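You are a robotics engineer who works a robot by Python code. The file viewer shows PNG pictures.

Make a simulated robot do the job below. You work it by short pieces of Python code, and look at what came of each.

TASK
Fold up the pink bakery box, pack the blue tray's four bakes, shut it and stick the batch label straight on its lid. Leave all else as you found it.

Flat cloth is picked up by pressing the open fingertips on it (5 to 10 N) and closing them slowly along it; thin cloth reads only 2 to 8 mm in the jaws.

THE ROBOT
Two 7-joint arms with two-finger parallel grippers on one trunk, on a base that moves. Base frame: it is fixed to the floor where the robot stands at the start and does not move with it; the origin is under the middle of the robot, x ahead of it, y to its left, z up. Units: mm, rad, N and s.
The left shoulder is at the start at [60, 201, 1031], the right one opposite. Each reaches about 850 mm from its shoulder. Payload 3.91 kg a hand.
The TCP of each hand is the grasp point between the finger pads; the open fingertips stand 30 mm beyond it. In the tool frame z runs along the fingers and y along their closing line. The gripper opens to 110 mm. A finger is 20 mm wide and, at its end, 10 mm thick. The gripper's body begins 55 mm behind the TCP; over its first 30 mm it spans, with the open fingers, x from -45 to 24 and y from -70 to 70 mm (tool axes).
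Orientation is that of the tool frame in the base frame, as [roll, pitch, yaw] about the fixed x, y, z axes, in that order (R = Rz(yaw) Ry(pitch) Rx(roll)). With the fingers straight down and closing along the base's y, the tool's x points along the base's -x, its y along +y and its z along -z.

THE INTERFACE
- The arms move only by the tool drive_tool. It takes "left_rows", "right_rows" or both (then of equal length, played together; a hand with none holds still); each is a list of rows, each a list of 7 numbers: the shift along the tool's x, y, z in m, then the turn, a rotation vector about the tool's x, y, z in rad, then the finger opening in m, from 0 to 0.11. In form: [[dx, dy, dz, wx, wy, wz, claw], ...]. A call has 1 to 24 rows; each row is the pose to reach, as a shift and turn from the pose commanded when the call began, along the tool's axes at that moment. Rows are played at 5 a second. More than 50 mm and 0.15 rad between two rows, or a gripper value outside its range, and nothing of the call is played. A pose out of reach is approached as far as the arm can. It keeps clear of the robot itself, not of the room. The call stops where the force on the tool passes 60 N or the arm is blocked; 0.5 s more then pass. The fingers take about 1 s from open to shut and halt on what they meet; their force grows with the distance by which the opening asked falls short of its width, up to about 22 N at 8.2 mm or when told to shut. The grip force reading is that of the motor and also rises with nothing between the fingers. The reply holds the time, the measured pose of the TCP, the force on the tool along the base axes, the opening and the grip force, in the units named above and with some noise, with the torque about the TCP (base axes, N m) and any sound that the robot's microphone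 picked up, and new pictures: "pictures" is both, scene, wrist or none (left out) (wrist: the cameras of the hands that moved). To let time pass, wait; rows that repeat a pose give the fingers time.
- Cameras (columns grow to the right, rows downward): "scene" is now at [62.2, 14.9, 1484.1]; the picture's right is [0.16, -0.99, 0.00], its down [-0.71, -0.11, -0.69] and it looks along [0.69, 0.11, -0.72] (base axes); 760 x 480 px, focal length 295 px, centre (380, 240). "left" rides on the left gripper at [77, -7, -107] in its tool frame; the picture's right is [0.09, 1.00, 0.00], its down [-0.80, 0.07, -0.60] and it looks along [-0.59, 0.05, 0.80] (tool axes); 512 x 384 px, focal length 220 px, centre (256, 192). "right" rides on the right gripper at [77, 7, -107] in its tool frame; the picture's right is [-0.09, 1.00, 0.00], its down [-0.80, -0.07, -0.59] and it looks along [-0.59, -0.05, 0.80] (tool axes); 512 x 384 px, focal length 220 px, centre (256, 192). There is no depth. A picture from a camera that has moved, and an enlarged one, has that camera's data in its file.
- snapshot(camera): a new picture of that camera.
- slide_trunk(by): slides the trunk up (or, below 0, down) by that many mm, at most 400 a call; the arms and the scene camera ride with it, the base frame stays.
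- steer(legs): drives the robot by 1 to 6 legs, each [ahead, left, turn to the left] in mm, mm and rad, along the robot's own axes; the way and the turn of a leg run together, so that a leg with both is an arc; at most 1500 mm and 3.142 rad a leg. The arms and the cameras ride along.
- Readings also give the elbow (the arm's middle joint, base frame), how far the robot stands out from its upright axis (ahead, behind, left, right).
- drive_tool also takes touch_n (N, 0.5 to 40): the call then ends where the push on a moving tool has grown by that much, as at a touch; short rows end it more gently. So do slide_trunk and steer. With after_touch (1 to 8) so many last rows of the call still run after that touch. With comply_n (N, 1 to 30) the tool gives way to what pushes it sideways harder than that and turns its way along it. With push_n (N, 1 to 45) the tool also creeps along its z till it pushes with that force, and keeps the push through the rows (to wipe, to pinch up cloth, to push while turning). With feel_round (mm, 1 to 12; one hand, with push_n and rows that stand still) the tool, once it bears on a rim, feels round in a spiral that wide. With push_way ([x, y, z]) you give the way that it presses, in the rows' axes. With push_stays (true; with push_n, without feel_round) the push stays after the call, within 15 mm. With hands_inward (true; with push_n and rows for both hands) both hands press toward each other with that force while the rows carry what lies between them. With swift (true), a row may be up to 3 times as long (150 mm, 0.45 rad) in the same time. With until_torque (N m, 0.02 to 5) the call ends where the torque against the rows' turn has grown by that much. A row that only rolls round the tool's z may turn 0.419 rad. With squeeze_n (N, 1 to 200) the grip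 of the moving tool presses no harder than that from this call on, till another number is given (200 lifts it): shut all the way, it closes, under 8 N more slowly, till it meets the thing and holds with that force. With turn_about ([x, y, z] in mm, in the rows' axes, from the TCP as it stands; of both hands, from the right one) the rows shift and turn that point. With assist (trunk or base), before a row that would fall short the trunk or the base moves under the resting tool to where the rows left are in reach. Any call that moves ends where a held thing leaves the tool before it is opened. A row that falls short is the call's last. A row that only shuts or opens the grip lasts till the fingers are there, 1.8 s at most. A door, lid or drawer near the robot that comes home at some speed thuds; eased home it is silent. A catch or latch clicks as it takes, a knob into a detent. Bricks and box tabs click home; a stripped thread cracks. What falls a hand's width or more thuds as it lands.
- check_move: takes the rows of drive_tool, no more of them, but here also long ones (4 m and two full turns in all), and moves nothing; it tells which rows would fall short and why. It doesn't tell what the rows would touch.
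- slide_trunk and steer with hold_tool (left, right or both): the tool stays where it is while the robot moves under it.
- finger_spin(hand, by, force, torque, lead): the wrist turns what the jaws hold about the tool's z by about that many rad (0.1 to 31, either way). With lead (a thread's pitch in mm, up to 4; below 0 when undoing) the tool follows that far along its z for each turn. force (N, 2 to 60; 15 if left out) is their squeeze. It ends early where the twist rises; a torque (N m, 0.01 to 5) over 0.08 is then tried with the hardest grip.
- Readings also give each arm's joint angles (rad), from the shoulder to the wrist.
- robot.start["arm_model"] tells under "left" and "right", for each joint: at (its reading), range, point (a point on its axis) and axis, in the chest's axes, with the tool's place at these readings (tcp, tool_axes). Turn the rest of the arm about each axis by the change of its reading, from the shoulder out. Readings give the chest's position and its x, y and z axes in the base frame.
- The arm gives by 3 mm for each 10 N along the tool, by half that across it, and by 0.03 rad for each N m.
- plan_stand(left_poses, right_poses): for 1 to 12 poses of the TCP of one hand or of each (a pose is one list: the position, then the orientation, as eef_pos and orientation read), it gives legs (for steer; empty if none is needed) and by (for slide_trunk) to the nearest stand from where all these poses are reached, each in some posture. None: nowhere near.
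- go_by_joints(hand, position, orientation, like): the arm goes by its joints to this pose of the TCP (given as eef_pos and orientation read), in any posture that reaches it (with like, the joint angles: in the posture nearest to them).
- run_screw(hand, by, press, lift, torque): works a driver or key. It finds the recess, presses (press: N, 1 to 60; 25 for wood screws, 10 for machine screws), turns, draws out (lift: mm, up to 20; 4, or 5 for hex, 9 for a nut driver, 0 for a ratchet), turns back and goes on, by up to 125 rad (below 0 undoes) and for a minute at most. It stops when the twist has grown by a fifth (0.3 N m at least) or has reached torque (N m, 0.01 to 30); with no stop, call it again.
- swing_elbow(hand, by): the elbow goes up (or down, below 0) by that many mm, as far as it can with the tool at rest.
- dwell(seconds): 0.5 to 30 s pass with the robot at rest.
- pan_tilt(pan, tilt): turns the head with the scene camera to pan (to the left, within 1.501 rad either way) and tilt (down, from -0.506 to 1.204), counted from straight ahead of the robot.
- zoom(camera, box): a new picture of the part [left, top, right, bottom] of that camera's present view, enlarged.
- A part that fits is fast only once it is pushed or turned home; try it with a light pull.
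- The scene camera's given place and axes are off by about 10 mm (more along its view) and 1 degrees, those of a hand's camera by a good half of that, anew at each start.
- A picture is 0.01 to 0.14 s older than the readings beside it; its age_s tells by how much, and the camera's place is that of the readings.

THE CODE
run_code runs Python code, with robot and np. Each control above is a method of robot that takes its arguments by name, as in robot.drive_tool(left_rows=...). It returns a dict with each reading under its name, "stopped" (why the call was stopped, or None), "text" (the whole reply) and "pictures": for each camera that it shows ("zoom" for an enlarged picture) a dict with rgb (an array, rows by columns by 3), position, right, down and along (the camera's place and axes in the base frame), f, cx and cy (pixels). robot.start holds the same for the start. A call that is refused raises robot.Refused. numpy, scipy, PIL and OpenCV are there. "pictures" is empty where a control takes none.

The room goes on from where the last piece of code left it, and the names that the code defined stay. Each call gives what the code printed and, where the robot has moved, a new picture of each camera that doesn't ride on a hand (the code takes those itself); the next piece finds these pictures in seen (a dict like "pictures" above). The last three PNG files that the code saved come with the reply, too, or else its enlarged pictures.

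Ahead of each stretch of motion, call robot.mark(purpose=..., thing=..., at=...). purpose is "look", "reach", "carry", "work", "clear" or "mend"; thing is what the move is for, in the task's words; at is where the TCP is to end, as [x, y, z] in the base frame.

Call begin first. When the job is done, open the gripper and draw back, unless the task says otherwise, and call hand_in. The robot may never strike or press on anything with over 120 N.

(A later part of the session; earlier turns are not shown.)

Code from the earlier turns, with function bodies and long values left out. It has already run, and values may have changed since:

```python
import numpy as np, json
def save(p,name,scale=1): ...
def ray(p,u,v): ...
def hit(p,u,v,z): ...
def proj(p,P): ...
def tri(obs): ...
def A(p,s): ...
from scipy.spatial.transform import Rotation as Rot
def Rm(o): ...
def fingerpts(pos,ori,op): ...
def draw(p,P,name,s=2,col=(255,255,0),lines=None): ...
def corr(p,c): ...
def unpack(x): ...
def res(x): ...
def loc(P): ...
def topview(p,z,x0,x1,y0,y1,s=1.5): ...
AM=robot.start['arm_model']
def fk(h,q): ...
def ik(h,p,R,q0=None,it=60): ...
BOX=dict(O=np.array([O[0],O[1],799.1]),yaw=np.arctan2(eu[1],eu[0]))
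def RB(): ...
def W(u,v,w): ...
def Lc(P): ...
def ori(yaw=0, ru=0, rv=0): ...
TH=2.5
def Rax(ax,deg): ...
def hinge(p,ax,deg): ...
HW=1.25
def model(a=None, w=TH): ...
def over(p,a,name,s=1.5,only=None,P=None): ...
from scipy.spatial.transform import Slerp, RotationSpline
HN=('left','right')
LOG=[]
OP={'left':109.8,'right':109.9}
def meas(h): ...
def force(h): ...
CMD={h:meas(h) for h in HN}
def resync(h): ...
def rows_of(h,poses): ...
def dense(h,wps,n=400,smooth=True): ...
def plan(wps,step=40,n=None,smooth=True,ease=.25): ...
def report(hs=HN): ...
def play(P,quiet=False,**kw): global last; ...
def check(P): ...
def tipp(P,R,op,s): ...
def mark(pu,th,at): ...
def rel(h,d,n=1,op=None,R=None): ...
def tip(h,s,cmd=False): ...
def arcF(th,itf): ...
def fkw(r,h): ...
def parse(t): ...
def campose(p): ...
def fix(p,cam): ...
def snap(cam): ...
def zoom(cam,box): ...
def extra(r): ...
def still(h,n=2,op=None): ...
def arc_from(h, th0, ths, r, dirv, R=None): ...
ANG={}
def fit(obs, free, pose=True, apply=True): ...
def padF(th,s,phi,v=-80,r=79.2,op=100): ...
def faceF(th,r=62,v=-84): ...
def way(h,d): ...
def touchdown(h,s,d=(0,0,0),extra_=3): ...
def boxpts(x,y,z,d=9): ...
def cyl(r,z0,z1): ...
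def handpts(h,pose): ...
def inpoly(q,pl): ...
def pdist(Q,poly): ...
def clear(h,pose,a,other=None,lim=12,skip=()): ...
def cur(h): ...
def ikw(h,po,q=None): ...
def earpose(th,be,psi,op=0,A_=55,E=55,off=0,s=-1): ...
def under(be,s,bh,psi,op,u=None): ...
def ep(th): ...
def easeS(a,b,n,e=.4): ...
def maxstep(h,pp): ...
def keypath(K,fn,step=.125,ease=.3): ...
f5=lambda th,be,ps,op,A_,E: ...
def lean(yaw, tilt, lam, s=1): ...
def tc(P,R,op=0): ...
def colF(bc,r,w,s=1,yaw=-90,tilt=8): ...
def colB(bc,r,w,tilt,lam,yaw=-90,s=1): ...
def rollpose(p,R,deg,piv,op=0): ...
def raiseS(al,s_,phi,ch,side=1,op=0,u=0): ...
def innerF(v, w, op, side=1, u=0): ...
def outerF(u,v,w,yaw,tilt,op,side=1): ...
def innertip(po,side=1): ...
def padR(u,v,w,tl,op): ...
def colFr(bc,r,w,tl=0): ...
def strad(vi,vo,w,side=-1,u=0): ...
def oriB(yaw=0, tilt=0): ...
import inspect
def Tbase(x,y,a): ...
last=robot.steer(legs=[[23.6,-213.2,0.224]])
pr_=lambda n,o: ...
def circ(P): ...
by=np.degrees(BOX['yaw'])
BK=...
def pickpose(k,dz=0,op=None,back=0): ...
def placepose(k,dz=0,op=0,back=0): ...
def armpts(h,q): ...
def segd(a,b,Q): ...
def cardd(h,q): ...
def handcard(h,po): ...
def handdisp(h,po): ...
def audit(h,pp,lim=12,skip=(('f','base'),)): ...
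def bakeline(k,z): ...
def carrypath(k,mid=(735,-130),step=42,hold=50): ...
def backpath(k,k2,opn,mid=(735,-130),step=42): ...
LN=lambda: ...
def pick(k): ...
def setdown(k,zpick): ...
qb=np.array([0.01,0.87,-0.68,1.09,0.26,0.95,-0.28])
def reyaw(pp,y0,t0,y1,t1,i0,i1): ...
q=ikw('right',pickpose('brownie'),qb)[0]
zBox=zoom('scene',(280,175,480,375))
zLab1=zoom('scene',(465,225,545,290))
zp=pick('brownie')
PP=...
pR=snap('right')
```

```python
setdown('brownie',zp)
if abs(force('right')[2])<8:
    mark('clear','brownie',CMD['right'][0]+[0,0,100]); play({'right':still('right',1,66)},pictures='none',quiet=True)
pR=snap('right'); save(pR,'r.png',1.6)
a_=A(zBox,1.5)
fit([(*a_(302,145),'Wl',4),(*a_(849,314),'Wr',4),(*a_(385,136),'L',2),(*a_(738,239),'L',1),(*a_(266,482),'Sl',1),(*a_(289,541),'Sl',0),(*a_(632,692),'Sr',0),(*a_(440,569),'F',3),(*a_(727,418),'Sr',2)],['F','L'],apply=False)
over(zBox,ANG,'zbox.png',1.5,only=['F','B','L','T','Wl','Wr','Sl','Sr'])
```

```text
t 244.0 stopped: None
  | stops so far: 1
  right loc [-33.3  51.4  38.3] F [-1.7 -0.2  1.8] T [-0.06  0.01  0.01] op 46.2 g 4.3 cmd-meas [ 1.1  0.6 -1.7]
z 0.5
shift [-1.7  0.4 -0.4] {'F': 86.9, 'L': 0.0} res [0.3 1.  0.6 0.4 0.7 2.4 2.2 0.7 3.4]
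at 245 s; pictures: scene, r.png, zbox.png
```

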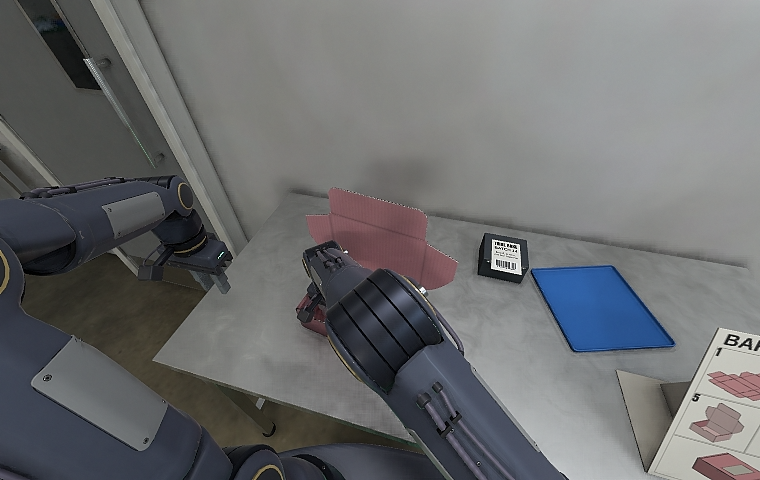

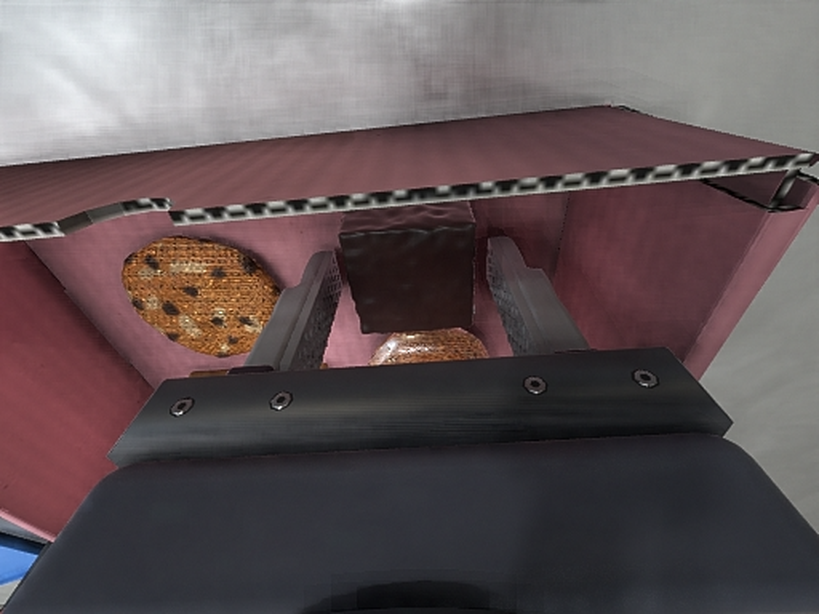

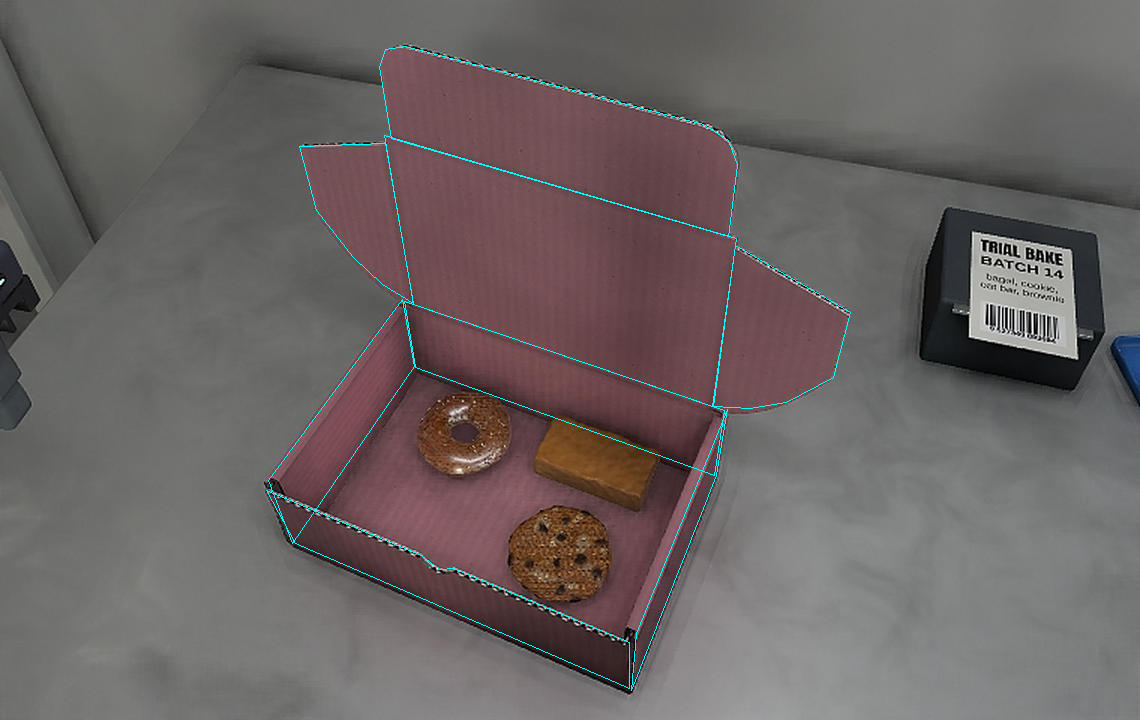

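```python
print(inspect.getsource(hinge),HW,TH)
def TLid(lam): return hinge((86.5,0,HW),'y',-90)@hinge((166.5,0,HW),'y',-lam)
def toW(T,p,z,x):
    # p: point, z: tool z, x: tool x, all in the flat blank's frame
    z=np.array(z,float); x=np.array(x,float); R=RB()@T[:3,:3]@np.c_[x,np.cross(z,x),z]
    return W(*(T@np.r_[p,1])[:3]),R
def wingpose(s,lam,om,op=0,psi=75,a=115,e=42,back=0,off=0):
    T=TLid(lam)@hinge((0,s*117.7,HW),'x',s*om); ps=np.radians(psi)
    bk=np.array([np.sin(ps),s*np.cos(ps),0]); x=np.array([-np.cos(ps),s*np.sin(ps),0])
    P_,R=toW(T,np.array([166.5+a,s*(117.7+e),1.25+off])+bk*back,-bk,x); return (P_-R[:,2]*30,R,op)
def tuckpose(s,lam,tau,op=0,chi=0,d=45,ov=22,back=0,off=0):
    T=TLid(lam)@hinge((331,0,HW),'y',-tau); c=np.radians(chi)
    bk=np.array([-np.sin(c),s*np.cos(c),0]); x=np.array([-np.cos(c),-s*np.sin(c),0])
    P_,R=toW(T,np.array([331+d,s*(112.4-ov),1.25+off])+bk*back,-bk,x); return (P_-R[:,2]*30,R,op)
def chest(st):
    c=W(st[0],st[1],0); c[2]=1031+st[3]; return c,Rot.from_euler('z',BOX['yaw']+np.radians(st[2])).as_matrix()
def ikpath(h,pp,st,q=None):
    c,Rc=chest(st); out=[]; m=AM[h]; lo,hi=np.array(m['range']).T
    q=np.array(last[h+'_joint angles'] if q is None else q); E=0
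    for po in pp:
        q,e,er,Js=ik(h,Rc.T@(po[0]-c),Rc.T@po[1],q,it=40); out.append(q.copy()); E=max(E,e+er*300)
    Q=np.array(out); return E,np.minimum(Q-lo,hi-Q).min(0),Q
def wingseq(s,psi,lamE=52): return [wingpose(s,0,om,psi=psi) for om in np.linspace(0,93,9)]+[wingpose(s,l,93,psi=psi) for l in np.linspace(0,lamE,9)[1:]]
def tuckseq(s,chi,lam0=52): return [tuckpose(s,lam0,t,chi=chi) for t in np.linspace(0,100,10)]+[tuckpose(s,l,100,chi=chi) for l in np.linspace(lam0,67,3)[1:]]
QN={'left':np.array([0.152,0.4,-0.1,1.6,0,1.0,0.]),'right':np.array([-0.152,0.4,0.1,1.6,0,1.0,0.])}
for st in ((-540,0,0,60),(-540,-90,0,60),(-540,-90,8,60),(-560,-60,5,100),(-520,-120,10,60)):
    print(st,chest(st)[0].round(0))
    for h,s in (('left',1),('right',-1)):
        E,mg,Q=ikpath(h,wingseq(s,77),st,QN[h]); print('  ',h,round(E,1),mg.round(2),Q[[0,8,12,-1]].round(2).tolist(),np.abs(np.diff(Q,axis=0)).max().round(2))
```

```text
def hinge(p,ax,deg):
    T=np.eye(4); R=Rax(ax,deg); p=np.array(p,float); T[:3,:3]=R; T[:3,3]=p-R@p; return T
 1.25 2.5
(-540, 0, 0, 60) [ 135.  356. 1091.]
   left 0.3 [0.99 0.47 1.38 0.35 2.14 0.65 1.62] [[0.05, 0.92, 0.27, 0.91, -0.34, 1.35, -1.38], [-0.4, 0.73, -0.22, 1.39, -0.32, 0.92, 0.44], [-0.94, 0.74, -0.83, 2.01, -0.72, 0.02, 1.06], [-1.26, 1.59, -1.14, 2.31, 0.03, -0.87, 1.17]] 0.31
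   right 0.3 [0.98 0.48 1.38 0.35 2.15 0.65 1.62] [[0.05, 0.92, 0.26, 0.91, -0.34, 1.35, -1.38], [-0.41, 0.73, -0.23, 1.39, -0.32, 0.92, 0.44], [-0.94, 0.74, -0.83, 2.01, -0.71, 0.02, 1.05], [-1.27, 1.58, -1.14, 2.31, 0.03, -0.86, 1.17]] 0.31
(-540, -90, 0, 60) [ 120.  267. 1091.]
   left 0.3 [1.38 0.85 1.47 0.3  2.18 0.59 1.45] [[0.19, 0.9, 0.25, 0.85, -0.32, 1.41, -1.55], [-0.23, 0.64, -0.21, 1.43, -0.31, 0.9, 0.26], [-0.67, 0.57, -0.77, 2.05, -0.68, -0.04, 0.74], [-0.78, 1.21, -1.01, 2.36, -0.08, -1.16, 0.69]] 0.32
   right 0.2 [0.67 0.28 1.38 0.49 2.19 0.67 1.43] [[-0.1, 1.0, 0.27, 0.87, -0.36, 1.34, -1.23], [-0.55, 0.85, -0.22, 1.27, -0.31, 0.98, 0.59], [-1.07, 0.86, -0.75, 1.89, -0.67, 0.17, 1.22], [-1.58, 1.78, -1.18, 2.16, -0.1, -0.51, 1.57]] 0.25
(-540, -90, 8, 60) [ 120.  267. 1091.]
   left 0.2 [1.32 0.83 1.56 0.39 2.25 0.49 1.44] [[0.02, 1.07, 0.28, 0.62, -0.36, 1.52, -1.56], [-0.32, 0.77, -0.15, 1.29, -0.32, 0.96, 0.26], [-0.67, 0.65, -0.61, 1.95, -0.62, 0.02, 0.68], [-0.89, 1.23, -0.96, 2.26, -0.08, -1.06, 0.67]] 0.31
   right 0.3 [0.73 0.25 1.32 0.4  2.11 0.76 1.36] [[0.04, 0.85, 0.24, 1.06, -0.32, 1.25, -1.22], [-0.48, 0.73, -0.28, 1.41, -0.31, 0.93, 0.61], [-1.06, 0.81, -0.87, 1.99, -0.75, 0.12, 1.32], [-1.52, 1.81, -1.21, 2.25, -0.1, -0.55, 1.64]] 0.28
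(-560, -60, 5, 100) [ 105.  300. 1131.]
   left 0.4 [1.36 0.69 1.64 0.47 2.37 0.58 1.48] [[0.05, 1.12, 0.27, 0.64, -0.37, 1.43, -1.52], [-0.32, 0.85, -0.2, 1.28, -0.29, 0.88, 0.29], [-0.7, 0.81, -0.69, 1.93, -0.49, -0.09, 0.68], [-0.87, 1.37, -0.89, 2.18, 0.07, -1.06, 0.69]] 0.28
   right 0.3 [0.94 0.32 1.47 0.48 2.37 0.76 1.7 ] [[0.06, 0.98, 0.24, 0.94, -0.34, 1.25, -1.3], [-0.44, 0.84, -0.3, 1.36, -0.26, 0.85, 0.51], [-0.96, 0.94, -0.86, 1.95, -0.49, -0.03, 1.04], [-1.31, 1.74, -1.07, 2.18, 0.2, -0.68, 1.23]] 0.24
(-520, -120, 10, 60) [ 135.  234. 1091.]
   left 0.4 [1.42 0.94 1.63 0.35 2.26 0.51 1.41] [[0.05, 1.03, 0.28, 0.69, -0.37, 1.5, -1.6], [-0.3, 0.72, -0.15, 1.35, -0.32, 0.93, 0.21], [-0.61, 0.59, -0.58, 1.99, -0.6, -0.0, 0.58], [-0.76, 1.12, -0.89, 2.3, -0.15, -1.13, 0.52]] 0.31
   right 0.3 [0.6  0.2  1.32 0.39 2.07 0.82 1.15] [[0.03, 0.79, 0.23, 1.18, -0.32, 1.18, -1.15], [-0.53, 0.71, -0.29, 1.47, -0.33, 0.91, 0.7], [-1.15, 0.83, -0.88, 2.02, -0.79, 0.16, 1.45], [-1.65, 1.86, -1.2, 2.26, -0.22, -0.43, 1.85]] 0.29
at 245 s; pictures: none, as the robot has not moved
```

```python
def horiz(P,yaw,pitch,op,s=1):
    # fingers point along yaw (base, deg), pitched down; closing line in the vertical plane; s=+1: camera on the left
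    z=Rax('z',yaw)@Rax('y',pitch)@[1.,0,0]; x=s*Rax('z',yaw)@[0,1.,0]; R=np.c_[x,np.cross(z,x),z]; return (np.asarray(P,float)-z*30,R,op)
def interp(h,w,n):
    sv=(CMD[h],OP[h]); CMD[h]=w[0][:2]; OP[h]=w[0][2]; o=plan({h:w[1:]},n=n)[h]; CMD[h],OP[h]=sv; return o
for st in ((-540,0,0,60),(-540,-50,0,60),(-540,-90,0,60),(-540,-60,-8,60),(-540,-60,0,0)):
    print(st,chest(st)[0].round(0))
    for h,s in (('left',1),('right',-1)):
        q=ikpath(h,wingseq(s,77),st,QN[h])[2][-1]
        for chi in (0,-15,15):
            t0=tuckseq(s,chi); pp=interp(h,[wingpose(s,52,93,psi=77),wingpose(s,52,93,psi=77,back=50),tuckpose(s,52,0,chi=chi,back=50),t0[0]],25)+t0
            E,mg,Q=ikpath(h,pp,st,q); print('  ',h,chi,round(E,1),mg.round(2),Q[[25,30,-1]].round(2).tolist(),np.abs(np.diff(Q,axis=0)).max().round(2))
```

```text
(-540, 0, 0, 60) [ 135.  356. 1091.]
   left 0 516.7 [0.88 0.05 0.05 0.14 1.74 0.05 1.49] [[-0.07, 2.01, -2.52, 1.21, 1.0, -1.96, 1.14], [0.03, 2.01, -2.52, 0.93, 0.87, -1.96, -0.11], [0.42, 2.01, -2.52, 0.49, 1.04, -1.96, -1.52]] 0.77
   left -15 0.2 [0.87 0.26 1.15 0.12 1.21 0.05 0.34] [[-0.4, 1.01, -1.04, 1.91, -1.48, -1.88, -0.5], [-0.14, 1.13, -0.75, 1.88, -1.44, -1.96, -1.66], [0.15, 1.35, -0.45, 1.49, -1.65, -1.95, -2.67]] 0.6
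   left 15 381.1 [0.87 0.05 0.05 0.15 1.45 0.05 1.54] [[-0.05, 2.01, -2.52, 1.08, 1.19, -1.96, 1.19], [0.14, 2.01, -2.52, 0.56, 0.96, -1.96, -0.27], [0.33, 2.01, -2.52, 0.51, 0.94, -1.96, -1.47]] 0.66
   right 0 571.1 [0.87 0.05 0.05 0.14 1.59 0.05 1.49] [[0.09, 2.01, -2.52, 1.12, 1.19, -1.96, 1.21], [0.16, 2.01, -2.52, 0.84, 1.09, -1.96, -0.05], [0.47, 2.01, -2.52, 0.46, 1.16, -1.96, -1.52]] 0.76
   right -15 0.3 [0.87 0.26 1.17 0.13 1.21 0.05 0.34] [[-0.41, 1.01, -1.04, 1.91, -1.48, -1.88, -0.49], [-0.14, 1.13, -0.75, 1.88, -1.44, -1.96, -1.66], [0.15, 1.35, -0.45, 1.49, -1.65, -1.95, -2.67]] 0.44
   right 15 375.7 [0.87 0.05 0.05 0.15 1.45 0.05 1.54] [[-0.05, 2.01, -2.52, 1.08, 1.19, -1.96, 1.19], [0.04, 2.01, -2.52, 0.63, 0.71, -1.96, -0.31], [0.34, 2.01, -2.52, 0.47, 1.0, -1.96, -1.46]] 0.83
(-540, -50, 0, 60) [ 127.  307. 1091.]
   left 0 0.4 [1.16 0.53 1.3  0.12 0.92 0.05 0.45] [[0.04, 0.93, -0.59, 1.63, -1.84, -1.88, -0.45], [0.14, 1.0, -0.49, 1.62, -1.89, -1.81, -1.49], [0.27, 1.16, -0.37, 1.48, -1.94, -1.73, -2.56]] 0.35
   left -15 0.4 [1.16 0.54 1.22 0.12 1.08 0.05 0.38] [[-0.24, 0.94, -0.98, 1.84, -1.62, -1.88, -0.5], [0.02, 1.07, -0.71, 1.81, -1.58, -1.95, -1.64], [0.29, 1.31, -0.4, 1.42, -1.78, -1.96, -2.62]] 0.33
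   left 15 0.3 [1.15 0.53 1.37 0.12 0.43 0.05 0.75] [[0.37, 1.01, -0.07, 1.41, -2.13, -1.85, -0.29], [0.41, 0.98, 0.02, 1.42, -2.35, -1.65, -1.2], [0.56, 0.99, 0.17, 1.53, -2.44, -1.28, -2.25]] 0.32
   right 0 688.6 [0.64 0.05 0.05 0.05 1.16 0.05 1.05] [[-0.02, 2.01, -2.52, 1.04, 1.08, -1.96, 1.13], [0.01, 2.01, -2.52, 0.9, 0.9, -1.96, -0.11], [0.69, 2.01, -2.52, 0.08, 1.7, -1.96, -1.96]] 0.74
   right -15 304.9 [0.64 0.05 0.8  0.16 1.34 0.05 0.31] [[-0.6, 1.15, -1.14, 1.96, -1.27, -1.96, -0.44], [-0.29, 1.19, -0.77, 1.93, -1.29, -1.96, -1.65], [0.01, 1.4, -0.48, 1.53, -1.52, -1.95, -2.69]] 1.36
   right 15 382.4 [0.65 0.05 0.05 0.2  1.64 0.05 1.54] [[-0.11, 2.01, -2.52, 0.9, 1.04, -1.96, 0.99], [-0.03, 2.01, -2.52, 0.68, 0.76, -1.96, -0.25], [0.27, 2.01, -2.52, 0.48, 1.01, -1.96, -1.46]] 0.81
(-540, -90, 0, 60) [ 120.  267. 1091.]
   left 0 0.4 [1.41 0.77 1.34 0.13 0.76 0.05 0.53] [[0.2, 0.9, -0.48, 1.55, -1.95, -1.87, -0.4], [0.31, 0.96, -0.36, 1.54, -2.02, -1.79, -1.43], [0.45, 1.13, -0.21, 1.4, -2.1, -1.7, -2.48]] 0.21
   left -15 0.4 [1.42 0.77 1.27 0.12 0.98 0.05 0.44] [[-0.1, 0.89, -0.92, 1.77, -1.72, -1.88, -0.49], [0.14, 1.04, -0.68, 1.74, -1.67, -1.96, -1.61], [0.42, 1.29, -0.32, 1.35, -1.88, -1.96, -2.56]] 0.24
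   left 15 0.2 [1.41 0.75 1.41 0.13 0.2  0.05 0.89] [[0.54, 1.02, 0.1, 1.34, -2.27, -1.85, -0.2], [0.6, 1.0, 0.22, 1.34, -2.52, -1.67, -1.1], [0.77, 1.03, 0.4, 1.45, -2.67, -1.29, -2.11]] 0.21
   right 0 294.2 [0.51 0.05 0.73 0.22 1.49 0.05 0.4 ] [[-0.96, 2.01, -1.72, 1.75, 0.25, -1.96, 0.71], [-0.42, 1.24, -0.83, 1.76, -1.38, -1.95, -1.51], [-0.33, 1.42, -0.79, 1.62, -1.32, -1.95, -2.6]] 1.52
   right -15 193.9 [0.51 0.05 0.73 0.2  1.46 0.05 0.31] [[-0.68, 1.14, -1.08, 1.98, -1.2, -1.87, -0.41], [-0.42, 1.24, -0.78, 1.95, -1.15, -1.96, -1.62], [-0.11, 1.44, -0.5, 1.55, -1.4, -1.95, -2.69]] 1.62
   right 15 433.1 [0.51 0.05 0.05 0.25 1.62 0.05 1.42] [[-0.11, 2.01, -2.52, 0.83, 1.05, -1.96, 0.93], [-0.04, 2.01, -2.52, 0.64, 0.85, -1.96, -0.24], [0.25, 2.01, -2.52, 0.46, 1.09, -1.96, -1.49]] 0.89
(-540, -60, -8, 60) [ 125.  297. 1091.]
   left 0 4.5 [1.35 0.56 1.29 0.05 0.81 0.05 0.41] [[0.26, 0.83, -0.55, 1.7, -1.94, -1.87, -0.5], [0.38, 0.9, -0.43, 1.68, -2.0, -1.79, -1.53], [0.52, 1.06, -0.28, 1.54, -2.05, -1.7, -2.59]] 0.44
   left -15 6.1 [1.35 0.51 1.21 0.05 0.99 0.05 0.32] [[-0.04, 0.83, -0.97, 1.9, -1.72, -1.87, -0.57], [0.22, 0.99, -0.7, 1.86, -1.68, -1.96, -1.71], [0.5, 1.23, -0.36, 1.48, -1.88, -1.95, -2.68]] 0.3
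   left 15 3.5 [1.34 0.55 1.33 0.05 0.35 0.05 0.74] [[0.59, 0.92, -0.01, 1.49, -2.21, -1.85, -0.33], [0.66, 0.89, 0.1, 1.5, -2.43, -1.64, -1.23], [0.82, 0.92, 0.27, 1.6, -2.51, -1.27, -2.27]] 0.44
   right 0 278.6 [0.55 0.05 0.49 0.28 1.45 0.05 0.48] [[-0.87, 2.01, -1.94, 1.56, 0.39, -1.96, 0.8], [-0.45, 1.28, -0.8, 1.64, -1.41, -1.95, -1.44], [-0.38, 1.46, -0.78, 1.49, -1.35, -1.95, -2.52]] 1.57
   right -15 303.0 [0.55 0.05 0.77 0.27 1.45 0.05 0.41] [[-0.71, 1.19, -1.06, 1.86, -1.23, -1.88, -0.36], [-0.48, 1.28, -0.78, 1.84, -1.18, -1.96, -1.54], [-0.17, 1.49, -0.5, 1.43, -1.42, -1.95, -2.59]] 1.44
   right 15 397.4 [0.55 0.05 0.05 0.3  1.5  0.05 1.47] [[-0.01, 2.01, -2.52, 0.52, 1.36, -1.96, 0.83], [-0.07, 2.01, -2.52, 0.53, 0.9, -1.96, -0.28], [0.14, 2.01, -2.52, 0.39, 1.02, -1.96, -1.53]] 0.94
(-540, -60, 0, 0) [ 125.  297. 1031.]
   left 0 0.3 [1.   0.74 1.07 0.09 0.87 0.05 0.54] [[0.05, 0.77, -0.54, 1.64, -1.89, -1.86, -0.3], [0.15, 0.83, -0.44, 1.65, -1.94, -1.8, -1.36], [0.28, 0.99, -0.31, 1.55, -1.99, -1.72, -2.46]] 0.28
   left -15 0.2 [1.01 0.75 0.98 0.09 1.05 0.05 0.45] [[-0.31, 0.78, -1.04, 1.83, -1.68, -1.87, -0.36], [-0.05, 0.91, -0.78, 1.86, -1.61, -1.96, -1.52], [0.28, 1.14, -0.38, 1.53, -1.81, -1.95, -2.55]] 0.24
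   left 15 0.1 [1.   0.7  1.14 0.09 0.39 0.05 0.87] [[0.4, 0.87, 0.02, 1.45, -2.14, -1.85, -0.16], [0.45, 0.85, 0.11, 1.44, -2.37, -1.68, -1.08], [0.6, 0.86, 0.26, 1.57, -2.47, -1.32, -2.13]] 0.34
   right 0 376.7 [0.53 0.05 0.05 0.15 1.59 0.05 1.27] [[-0.11, 2.01, -2.52, 1.33, 1.15, -1.96, 1.43], [-0.07, 2.01, -2.52, 1.17, 1.1, -1.96, 0.29], [0.23, 2.01, -2.52, 0.65, 1.27, -1.96, -1.21]] 0.59
   right -15 0.3 [0.53 0.17 0.86 0.14 1.37 0.05 0.36] [[-0.72, 0.98, -1.2, 1.97, -1.33, -1.88, -0.3], [-0.44, 1.06, -0.87, 2.0, -1.26, -1.96, -1.52], [-0.09, 1.25, -0.51, 1.66, -1.49, -1.95, -2.64]] 0.5
   right 15 346.5 [0.53 0.05 0.05 0.16 1.43 0.05 1.27] [[-0.07, 2.01, -2.52, 1.15, 1.39, -1.96, 1.38], [-0.23, 2.01, -2.52, 1.07, 0.9, -1.96, 0.1], [0.06, 2.01, -2.52, 0.74, 0.92, -1.96, -1.15]] 0.77
at 245 s; pictures: none, as the robot has not moved
```

```python
LAMW=52
def chainL(psi,chi):
    w=wingseq(1,psi,LAMW); t0=tuckseq(1,chi,LAMW)
    mid=interp('left',[w[-1],wingpose(1,LAMW,93,psi=psi,back=36),tuckpose(1,LAMW,0,chi=chi,back=60),t0[0]],25)
    pr=interp('left',[t0[-1],tuckpose(1,67,93,chi=chi,back=50),tc((0,170,190),ori(-60,-30,0)),tc((50,0,85),ori(-90,-10,0))],30)
    return w,mid,t0,pr
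def chainR(psi,s):
    w=wingseq(-1,psi,LAMW)
    a=interp('right',[w[-1],wingpose(-1,LAMW,93,psi=psi,back=36),tc((-60,-190,220),ori(20,10,-35)),tc((20,-20,140),ori(45,10,-5)),tc((2,-20,84),ori(45,10,-5))],30)
    b_=interp('right',[a[-1],tc((20,-60,140),ori(45,10,-5)),horiz([800,-72,890],-1.5,8,30,s),horiz([868,-72,874.6],-1.5,8,30,s)],30)
    c_=interp('right',[b_[-1],horiz([820,-60,930],-1.5,10,0,s),horiz(W(-30,0,130),by,14,0,s),horiz(W(-30,0,96),by,14,0,s)],25)
    return w,a,b_,c_
for st in ((-555,-90,0,0),(-555,-70,0,0),(-555,-70,-5,0),(-555,-70,0,60)):
    print(st,chest(st)[0].round(0))
    for h,ch in (('left',chainL(78,5)),('right',chainR(78,-1)),('right',chainR(78,1))):
        q=QN[h]
        for seg in ch:
            E,mg,Q=ikpath(h,seg,st,q); q=Q[-1]; print('  ',h,round(E,1),'margin',mg.min().round(2),mg.argmin()+1,'step',np.abs(np.diff(Q,axis=0)).max().round(2),Q[0].round(1),Q[-1].round(1))
```

```text
(-555, -90, 0, 0) [ 105.  270. 1031.]
   left 0.2 margin 0.32 4 step 0.5 [ 0.1  0.9  0.2  0.6 -0.3  1.6 -1.6] [-1.   1.1 -1.3  2.3 -0.3 -1.   0.9]
   left 0.1 margin 0.05 6 step 0.15 [-1.   1.1 -1.3  2.4 -0.3 -1.   0.9] [ 0.4  0.8 -0.2  1.5 -2.1 -1.8 -0.2]
   left 0.0 margin 0.18 6 step 0.21 [ 0.4  0.8 -0.2  1.5 -2.1 -1.8 -0.2] [ 0.6  0.9  0.1  1.4 -2.3 -1.5 -2.2]
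   left 1322.9 margin 0.05 2 step 1.05 [ 0.6  0.9  0.1  1.4 -2.3 -1.6 -2.2] [ 0.8  2.  -0.3  0.1 -2.8 -2.  -3. ]
   right 0.3 margin 0.39 2 step 0.39 [-0.2  1.   0.3  0.6 -0.4  1.6 -1.2] [-1.6  1.7 -1.4  2.1 -0.5 -0.5  1.8]
   right 0.4 margin 0.41 2 step 0.22 [-1.6  1.7 -1.4  2.2 -0.5 -0.5  1.8] [-1.   1.3 -1.2  1.2 -2.1 -1.2  2.3]
   right 0.4 margin 0.43 2 step 0.69 [-1.   1.3 -1.2  1.2 -2.1 -1.2  2.3] [-0.4  1.6 -1.3  1.2 -0.  -0.9 -0.5]
   right 0.0 margin 0.21 2 step 0.08 [-0.4  1.6 -1.3  1.3 -0.1 -0.9 -0.5] [-1.7  1.9 -1.2  1.9  0.6 -0.2 -0.6]
   right 0.3 margin 0.39 2 step 0.39 [-0.2  1.   0.3  0.6 -0.4  1.6 -1.2] [-1.6  1.7 -1.4  2.1 -0.5 -0.5  1.8]
   right 0.4 margin 0.41 2 step 0.22 [-1.6  1.7 -1.4  2.2 -0.5 -0.5  1.8] [-1.   1.3 -1.2  1.2 -2.1 -1.2  2.3]
   right 0.0 margin 0.68 6 step 0.11 [-1.   1.3 -1.2  1.2 -2.1 -1.3  2.3] [-0.2  1.3 -0.6  1.2 -0.3 -0.8  2. ]
   right 0.0 margin 0.65 4 step 0.09 [-0.2  1.2 -0.6  1.3 -0.3 -0.8  2. ] [-1.2  1.3 -0.5  1.9  1.1 -0.9  1.4]
(-555, -70, 0, 0) [ 109.  289. 1031.]
   left 0.3 margin 0.32 4 step 0.51 [ 0.1  0.9  0.2  0.6 -0.3  1.6 -1.5] [-1.1  1.2 -1.3  2.3 -0.3 -0.9  1. ]
   left 0.1 margin 0.05 6 step 0.21 [-1.1  1.2 -1.3  2.4 -0.3 -0.9  1. ] [ 0.3  0.8 -0.2  1.5 -2.  -1.8 -0.2]
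   left 0.0 margin 0.18 6 step 0.21 [ 0.3  0.8 -0.2  1.5 -2.  -1.8 -0.2] [ 0.5  0.9 -0.   1.5 -2.2 -1.5 -2.3]
   left 1314.6 margin 0.05 2 step 0.7 [ 0.5  0.9 -0.   1.4 -2.2 -1.6 -2.2] [ 0.8  2.  -0.3  0.1 -2.8 -2.  -3. ]
   right 0.3 margin 0.41 2 step 0.41 [-0.1  1.   0.3  0.6 -0.4  1.6 -1.3] [-1.5  1.6 -1.4  2.2 -0.5 -0.6  1.7]
   right 0.4 margin 0.38 4 step 0.22 [-1.6  1.6 -1.4  2.2 -0.5 -0.5  1.7] [-1.   1.3 -1.2  1.2 -2.1 -1.2  2.2]
   right 0.4 margin 0.48 2 step 0.63 [-1.   1.3 -1.2  1.2 -2.1 -1.2  2.2] [-0.4  1.6 -1.2  1.2 -0.1 -0.9 -0.6]
   right 0.0 margin 0.28 2 step 0.08 [-0.4  1.5 -1.3  1.3 -0.1 -0.9 -0.6] [-1.7  1.8 -1.1  1.9  0.7 -0.3 -0.7]
   right 0.3 margin 0.41 2 step 0.41 [-0.1  1.   0.3  0.6 -0.4  1.6 -1.3] [-1.5  1.6 -1.4  2.2 -0.5 -0.6  1.7]
   right 0.4 margin 0.38 4 step 0.22 [-1.6  1.6 -1.4  2.2 -0.5 -0.5  1.7] [-1.   1.3 -1.2  1.2 -2.1 -1.2  2.2]
   right 0.0 margin 0.68 6 step 0.11 [-1.   1.3 -1.2  1.2 -2.1 -1.3  2.2] [-0.1  1.3 -0.6  1.2 -0.3 -0.8  2. ]
   right 0.0 margin 0.61 4 step 0.09 [-0.2  1.2 -0.7  1.3 -0.3 -0.8  2. ] [-1.2  1.2 -0.5  1.9  1.  -0.9  1.4]
(-555, -70, -5, 0) [ 109.  289. 1031.]
   left 0.3 margin 0.26 4 step 0.73 [ 0.2  0.8  0.2  0.8 -0.3  1.5 -1.5] [-1.   1.2 -1.4  2.4 -0.3 -1.   1. ]
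   left 0.1 margin 0.05 6 step 0.2 [-1.1  1.2 -1.4  2.5 -0.3 -1.   1. ] [ 0.4  0.7 -0.2  1.6 -2.  -1.8 -0.2]
   left 0.0 margin 0.17 6 step 0.21 [ 0.4  0.7 -0.2  1.6 -2.  -1.8 -0.2] [ 0.6  0.9  0.   1.5 -2.2 -1.5 -2.3]
   left 1335.8 margin 0.05 2 step 0.79 [ 0.6  0.9 -0.   1.5 -2.3 -1.6 -2.3] [ 0.9  2.  -0.3  0.1 -2.8 -2.  -3. ]
   right 0.3 margin 0.36 6 step 0.39 [-0.2  1.1  0.3  0.4 -0.4  1.6 -1.3] [-1.6  1.6 -1.3  2.1 -0.4 -0.5  1.7]
   right 0.4 margin 0.44 4 step 0.25 [-1.6  1.6 -1.3  2.2 -0.5 -0.5  1.7] [-1.   1.4 -1.1  1.1 -2.1 -1.2  2.3]
   right 3.1 margin 0.05 2 step 0.64 [-1.   1.3 -1.2  1.1 -2.2 -1.3  2.3] [ 0.6  2.   1.9  1.1 -2.8  0.4 -1.2]
   right 63.7 margin 0.05 2 step 1.8 [ 0.6  2.   1.9  1.2 -2.8  0.4 -1.2] [-0.9  1.2 -0.1  1.9 -2.3  1.2  1.2]
   right 0.3 margin 0.36 6 step 0.39 [-0.2  1.1  0.3  0.4 -0.4  1.6 -1.3] [-1.6  1.6 -1.3  2.1 -0.4 -0.5  1.7]
   right 0.4 margin 0.44 4 step 0.25 [-1.6  1.6 -1.3  2.2 -0.5 -0.5  1.7] [-1.   1.4 -1.1  1.1 -2.1 -1.2  2.3]
   right 0.4 margin 0.67 6 step 0.11 [-1.   1.3 -1.2  1.1 -2.2 -1.3  2.3] [-0.2  1.3 -0.6  1.1 -0.3 -0.7  2. ]
   right 0.0 margin 0.68 4 step 0.09 [-0.2  1.3 -0.6  1.2 -0.3 -0.7  2. ] [-1.2  1.3 -0.5  1.9  1.  -0.9  1.4]
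(-555, -70, 0, 60) [ 109.  289. 1091.]
   left 0.2 margin 0.35 4 step 0.32 [ 0.1  1.   0.2  0.8 -0.3  1.4 -1.5] [-0.9  1.3 -1.   2.3 -0.1 -1.   0.8]
   left 0.2 margin 0.05 6 step 0.21 [-0.9  1.2 -1.1  2.4 -0.1 -1.1  0.8] [ 0.3  0.9 -0.3  1.5 -2.  -1.8 -0.3]
   left 0.0 margin 0.16 6 step 0.21 [ 0.3  0.9 -0.3  1.5 -2.  -1.8 -0.3] [ 0.5  1.1 -0.1  1.4 -2.2 -1.5 -2.4]
   left 1386.1 margin 0.05 2 step 0.67 [ 0.5  1.1 -0.1  1.4 -2.2 -1.6 -2.3] [ 0.9  2.  -0.5  0.1 -2.8 -2.  -3. ]
   right 0.2 margin 0.35 2 step 0.27 [-0.1  1.   0.3  0.8 -0.4  1.4 -1.3] [-1.5  1.7 -1.2  2.2 -0.1 -0.6  1.5]
   right 0.4 margin 0.36 2 step 0.3 [-1.5  1.7 -1.2  2.2 -0.1 -0.6  1.5] [-0.9  1.4 -1.1  1.3 -2.1 -1.1  2.2]
   right 19.3 margin 0.05 2 step 0.94 [-0.9  1.3 -1.1  1.3 -2.1 -1.1  2.2] [ 0.8  2.   1.8  1.1 -2.8  0.3 -1.2]
   right 119.8 margin 0.05 2 step 2.33 [ 0.8  2.   1.8  1.2 -2.8  0.3 -1.2] [-0.8  1.3 -0.1  1.9 -2.3  1.3  1.3]
   right 0.2 margin 0.35 2 step 0.27 [-0.1  1.   0.3  0.8 -0.4  1.4 -1.3] [-1.5  1.7 -1.2  2.2 -0.1 -0.6  1.5]
   right 0.4 margin 0.36 2 step 0.3 [-1.5  1.7 -1.2  2.2 -0.1 -0.6  1.5] [-0.9  1.4 -1.1  1.3 -2.1 -1.1  2.2]
   right 0.0 margin 0.68 5 step 0.11 [-0.9  1.3 -1.1  1.3 -2.1 -1.1  2.2] [ 0.   1.4 -0.5  1.1 -0.3 -0.8  1.9]
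   right 0.0 margin 0.66 4 step 0.08 [-0.   1.3 -0.5  1.2 -0.3 -0.8  1.9] [-0.8  1.3 -0.1  1.9  0.9 -1.3  1.3]
at 245 s; pictures: none, as the robot has not moved
```

```python
p0,R0=CMD['right']
PP=plan({'right':[(p0+[0,0,45],R0,66),(p0+[0,0,100]+RB()@[3,-15,0],R0,60),(W(0,-110,185),oriB(by+20,3),45),(W(20,-260,215),oriB(by+40,3),30)]},step=40)
audit('right',PP['right'],lim=10)
mark('clear','brownie',PP['right'][-1][0]); play(PP,pictures='none')
zBox2=zoom('scene',(280,175,480,375)); save(zBox2,'zbox.png',1.5)
B0=last['robot x, y, heading']; c_,_=chest((-550,-75,0,0)); STAND=(c_[0],c_[1],BOX['yaw'])
th=STAND[2]-B0[2]; d=Rot.from_euler('z',-B0[2]).as_matrix()[:2,:2]@(np.array(STAND[:2])-B0[:2])
V=np.array([[np.sin(th)/th,-(1-np.cos(th))/th],[(1-np.cos(th))/th,np.sin(th)/th]]); leg=np.linalg.solve(V,d); print(STAND,leg,th)
for f in (0.25,.5,.75,1):
    t=th*f; Vf=np.array([[np.sin(t)/t,-(1-np.cos(t))/t],[(1-np.cos(t))/t,np.sin(t)/t]]); dd=Vf@leg*f
    Tm=Tbase(*B0)@Tbase(dd[0],dd[1],t)@np.linalg.inv(Tbase(*B0))
    print(f,[(Lc((Tm@np.r_[CMD[h][0],1])[:3]).round(0),clear(h,((Tm@np.r_[CMD[h][0],1])[:3],Tm[:3,:3]@CMD[h][1],30),ANG,lim=25)) for h in HN])
```

```text
ik err 0 arm-card 342 hand-card 272 hand-disp 207 step [36.96  0.09]
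t 248.4 stopped: None
  | stops so far: 1
  right loc [  15.9 -260.7  213.3] F [-0.6 -0.1  0.2] T [0.01 0.02 0.  ] op 30.2 g 0.1 cmd-meas [4.1 0.7 1.7]
(np.float64(112.75464162153366), np.float64(283.5210875960325), np.float64(-0.16155481690065088)) [-119.935  182.619] -0.24955481690065087
0.25 [(array([-160.,  281.,  199.]), []), (array([ -21., -249.,  215.]), [])]
0.5 [(array([-167.,  302.,  199.]), []), (array([ -62., -235.,  215.]), [])]
0.75 [(array([-173.,  324.,  199.]), []), (array([-101., -218.,  215.]), [])]
1 [(array([-177.,  346.,  199.]), []), (array([-139., -199.,  215.]), [])]
at 248 s; pictures: scene, zbox.png
```

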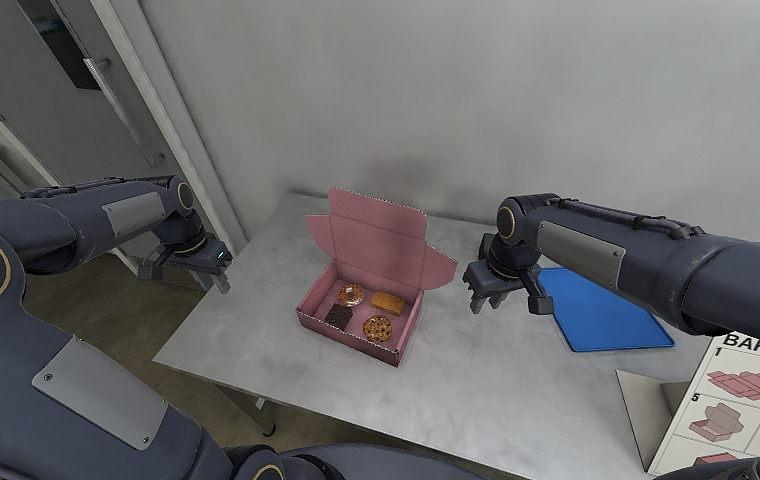

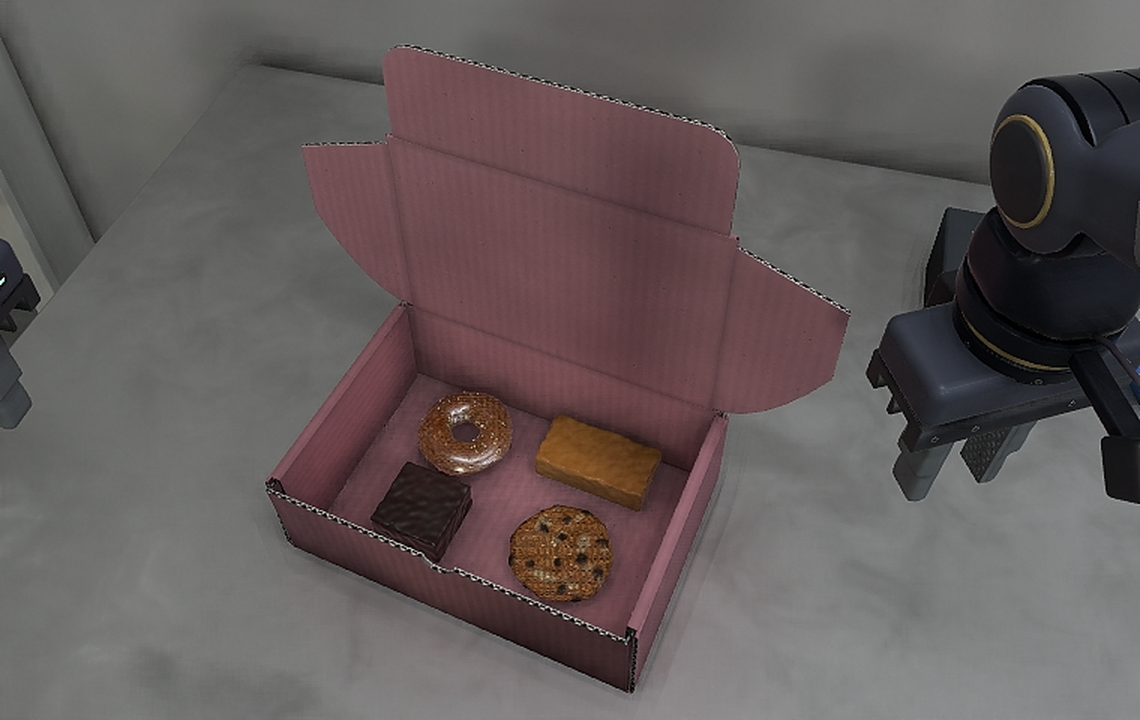

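```python
mark('reach','pink bakery box lid',W(-139,-199,215))
last=robot.steer(legs=[[float(leg[0]),float(leg[1]),float(th)]]); LOG.append(last['text']); resync('left'); resync('right')
print(last['stopped'],last['robot x, y, heading'],Lc(last['right_eef_pos']),Lc(last['left_eef_pos']),last['chest position'])
p=snap('scene'); z=zoom('scene',(290,150,490,340)); over(z,ANG,'z.png',1.8,only=['F','B','L','T','Wl','Wr','Sl','Sr']); save(z,'z0.png',1.8)
```

```text
None [111.7, 282.9, -0.158] [-143.528 -200.169  215.4  ] [-179.409  346.377  198.5  ] [112.3, 282.4, 1031.3]
at 250 s; pictures: scene, z.png, z0.png
```

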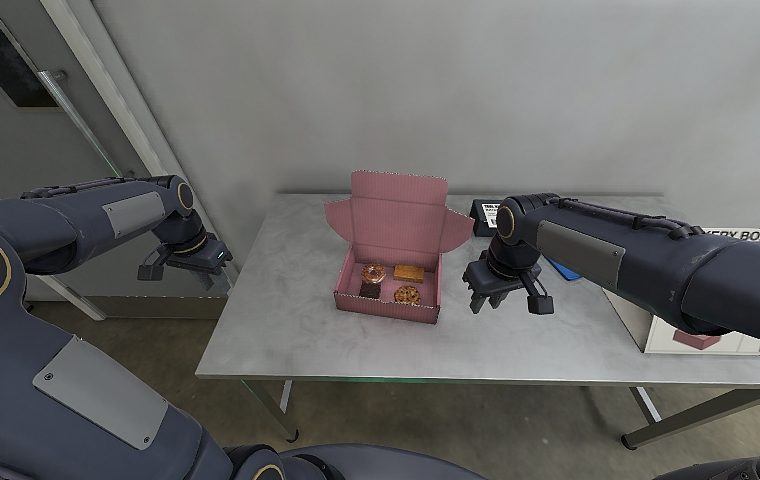

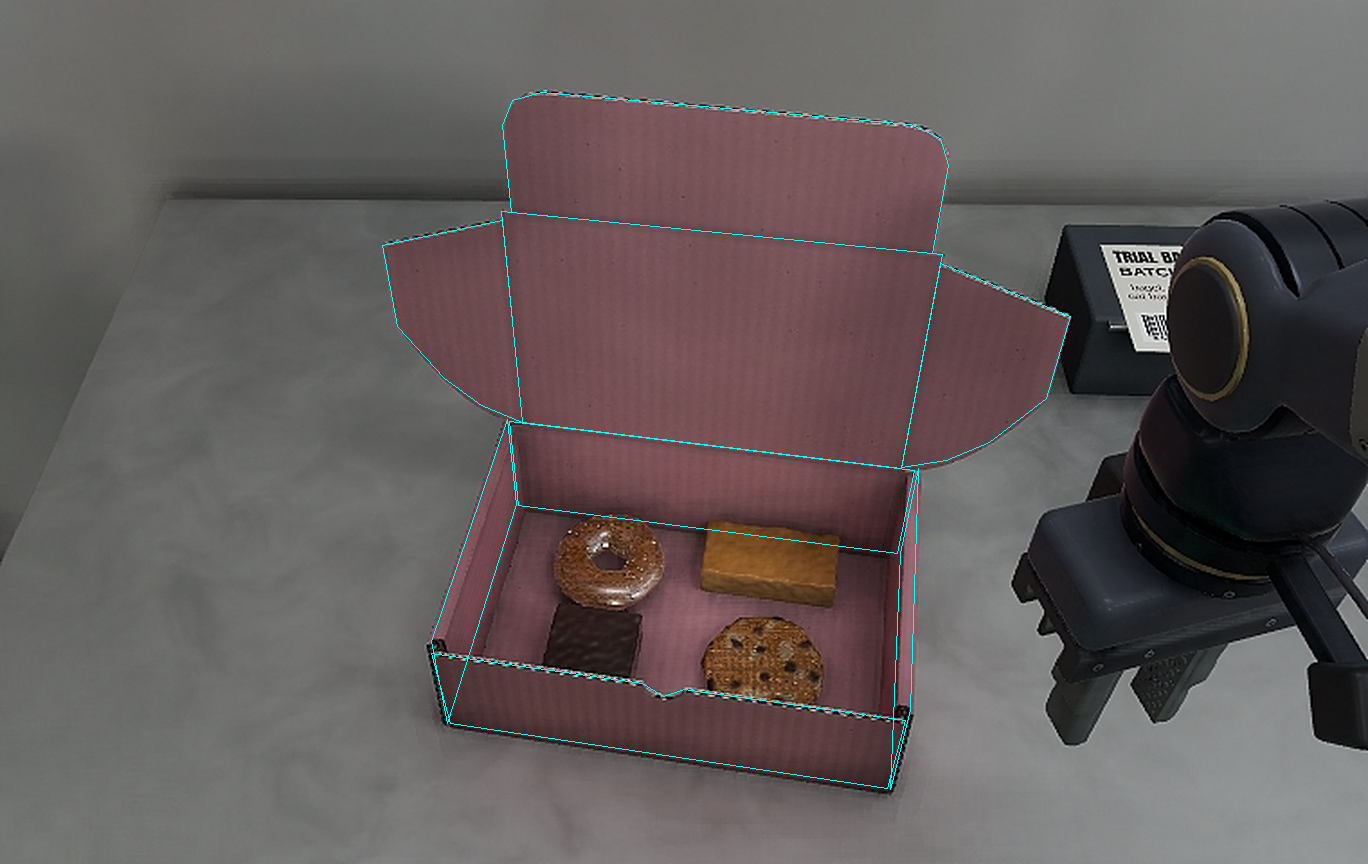

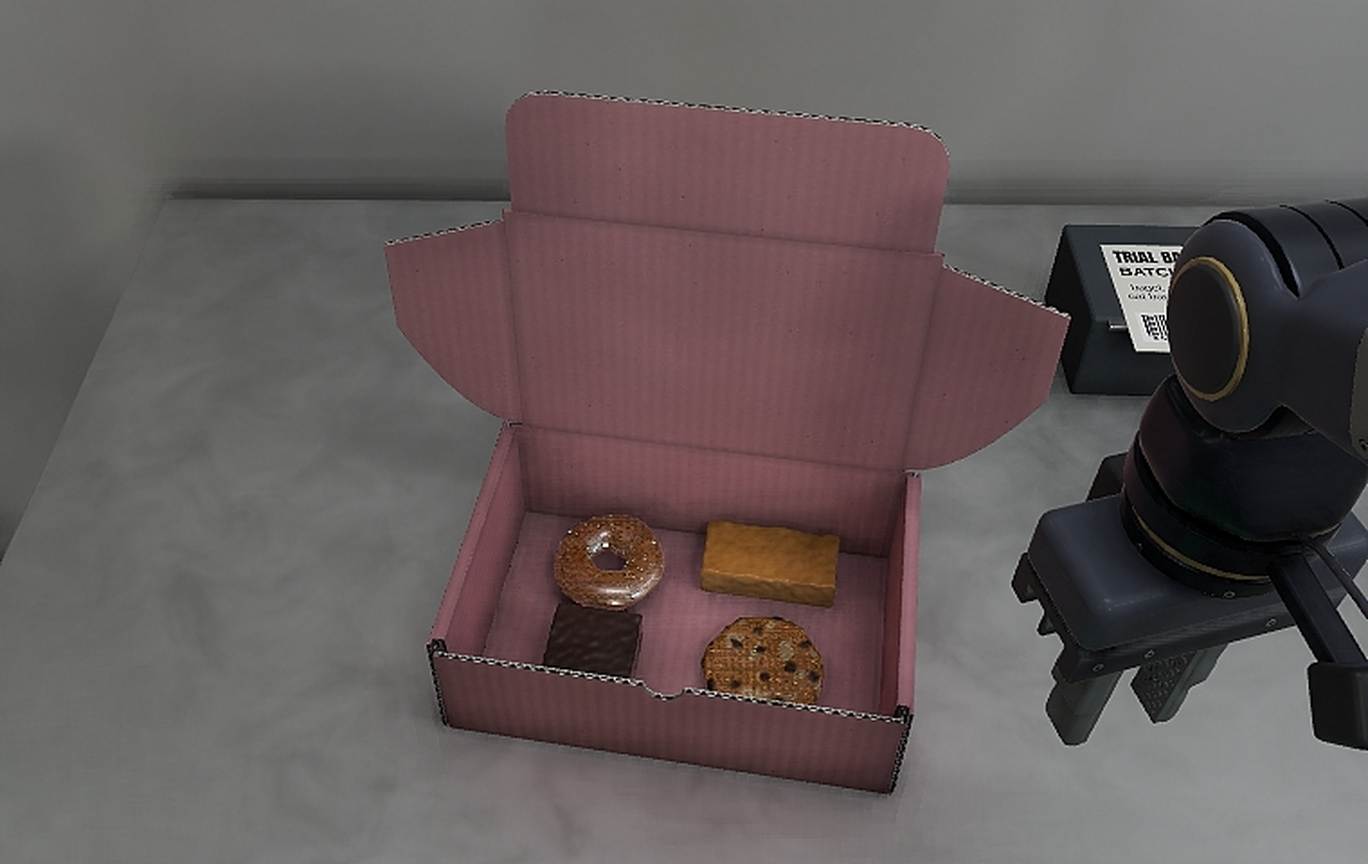

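```python
a_=A(z,1.8)
fit([(*a_(386,242),'Wl',4),(*a_(1070,316),'Wr',4),(*a_(504,210),'L',2),(*a_(943,254),'L',1),(*a_(428,646),'Sl',1),(*a_(666,695),'F',3),(*a_(920,476),'Sr',2),(*a_(397,326),'Wl',3),(*a_(1047,401),'Wr',3)],['F','L'],apply=False)
PSI=78; SG={'left':1,'right':-1}
w={}
for h,s in SG.items():
    g=wingpose(s,0,0,30,PSI,back=52); Rm_=Slerp([0,1],Rot.from_matrix([CMD[h][1],g[1]]))(.7).as_matrix()
    w[h]=[(W(-5,s*(215 if s>0 else 195),305),Rm_,30),(wingpose(s,0,0,30,PSI,back=72)[0]+RB()@[-12,0,0],g[1],30),g]
PP=plan(w,step=40)
for h in PP: audit(h,PP[h],lim=15)
seq={h:PP[h][3::4]+[wingpose(s,0,om,0,PSI) for om in np.linspace(0,93,7)]+[wingpose(s,l,93,0,PSI) for l in np.linspace(0,LAMW,8)[1:]]+[wingpose(s,LAMW,93,20,PSI,back=40)] for h,s in SG.items()}
check(PP); check(seq)
for lam,om in ((0,0),(0,45),(0,93),(25,93),(52,93)):
    an=dict(ANG,L=lam,Wl=om,Wr=om); print(lam,om,clear('left',wingpose(1,lam,om,2.5,PSI),an,other=wingpose(-1,lam,om,2.5,PSI),lim=20,skip=[('f','Wl')]))
```

```text
shift [-4.1  0.5 -0.3] {'F': 89.4, 'L': -1.6} res [0.8 1.  1.1 0.6 0.6 1.5 1.1 0.6 0.5]
ik err 0 arm-card 803 hand-card 741 hand-disp 460 step [26.74  0.13]
ik err 0 arm-card 414 hand-card 302 hand-disp 212 step [20.39  0.09]
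16 rows; every row is in reach
19 rows; every row is in reach
0 0 []
0 45 [('body', 'T', 19)]
0 93 [('body', 'T', 14)]
25 93 [('body', 'T', 14)]
52 93 [('body', 'T', 14)]
at 250 s; pictures: scene
```

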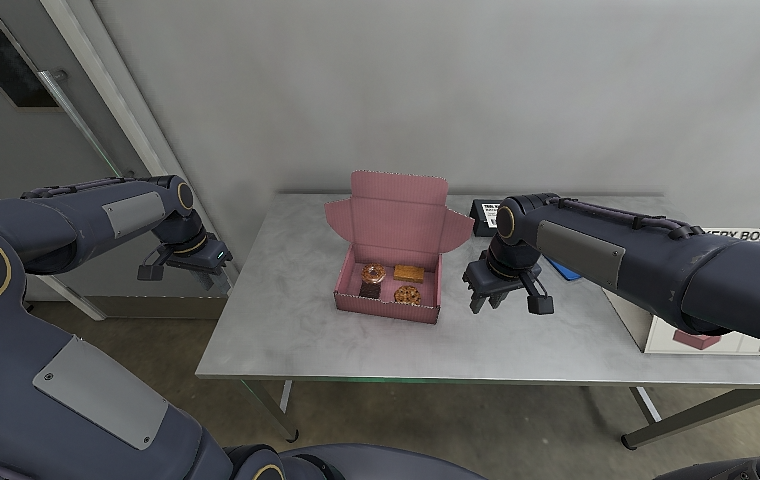

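```python
mark('reach','pink bakery box lid wings',wingpose(1,0,0,0,PSI)[0])
play(PP,pictures='none')
pL=snap('left'); pR=snap('right'); ON=['F','B','L','T','Wl','Wr','Sl','Sr']
over(pL,ANG,'l.png',2.2,only=ON); over(pR,ANG,'r.png',2.2,only=ON)
print(last['left_joint angles'],last['right_joint angles'],last['chest position'])
```

```text
t 254.1 stopped: None
  | stops so far: 1
  left loc [ 88.6 177.9 276.9] F [-1.1 -0.5  0. ] T [ 0.   -0.01 -0.01] op 30.3 g 0.0 cmd-meas [-2.1 -1.1 -0.4]
  right loc [  88.2 -177.4  275. ] F [ 0.1  0.2 -0.6] T [-0.    0.01  0.01] op 30.2 g 0.0 cmd-meas [-1.7  0.6  1.5]
[0.017, 0.937, 0.084, 0.426, -0.216, 1.777, -1.592] [-0.305, 0.977, -0.283, 0.532, 0.094, 1.665, -1.415] [112.4, 281.3, 1031.4]
at 254 s; pictures: scene, l.png, r.png
```

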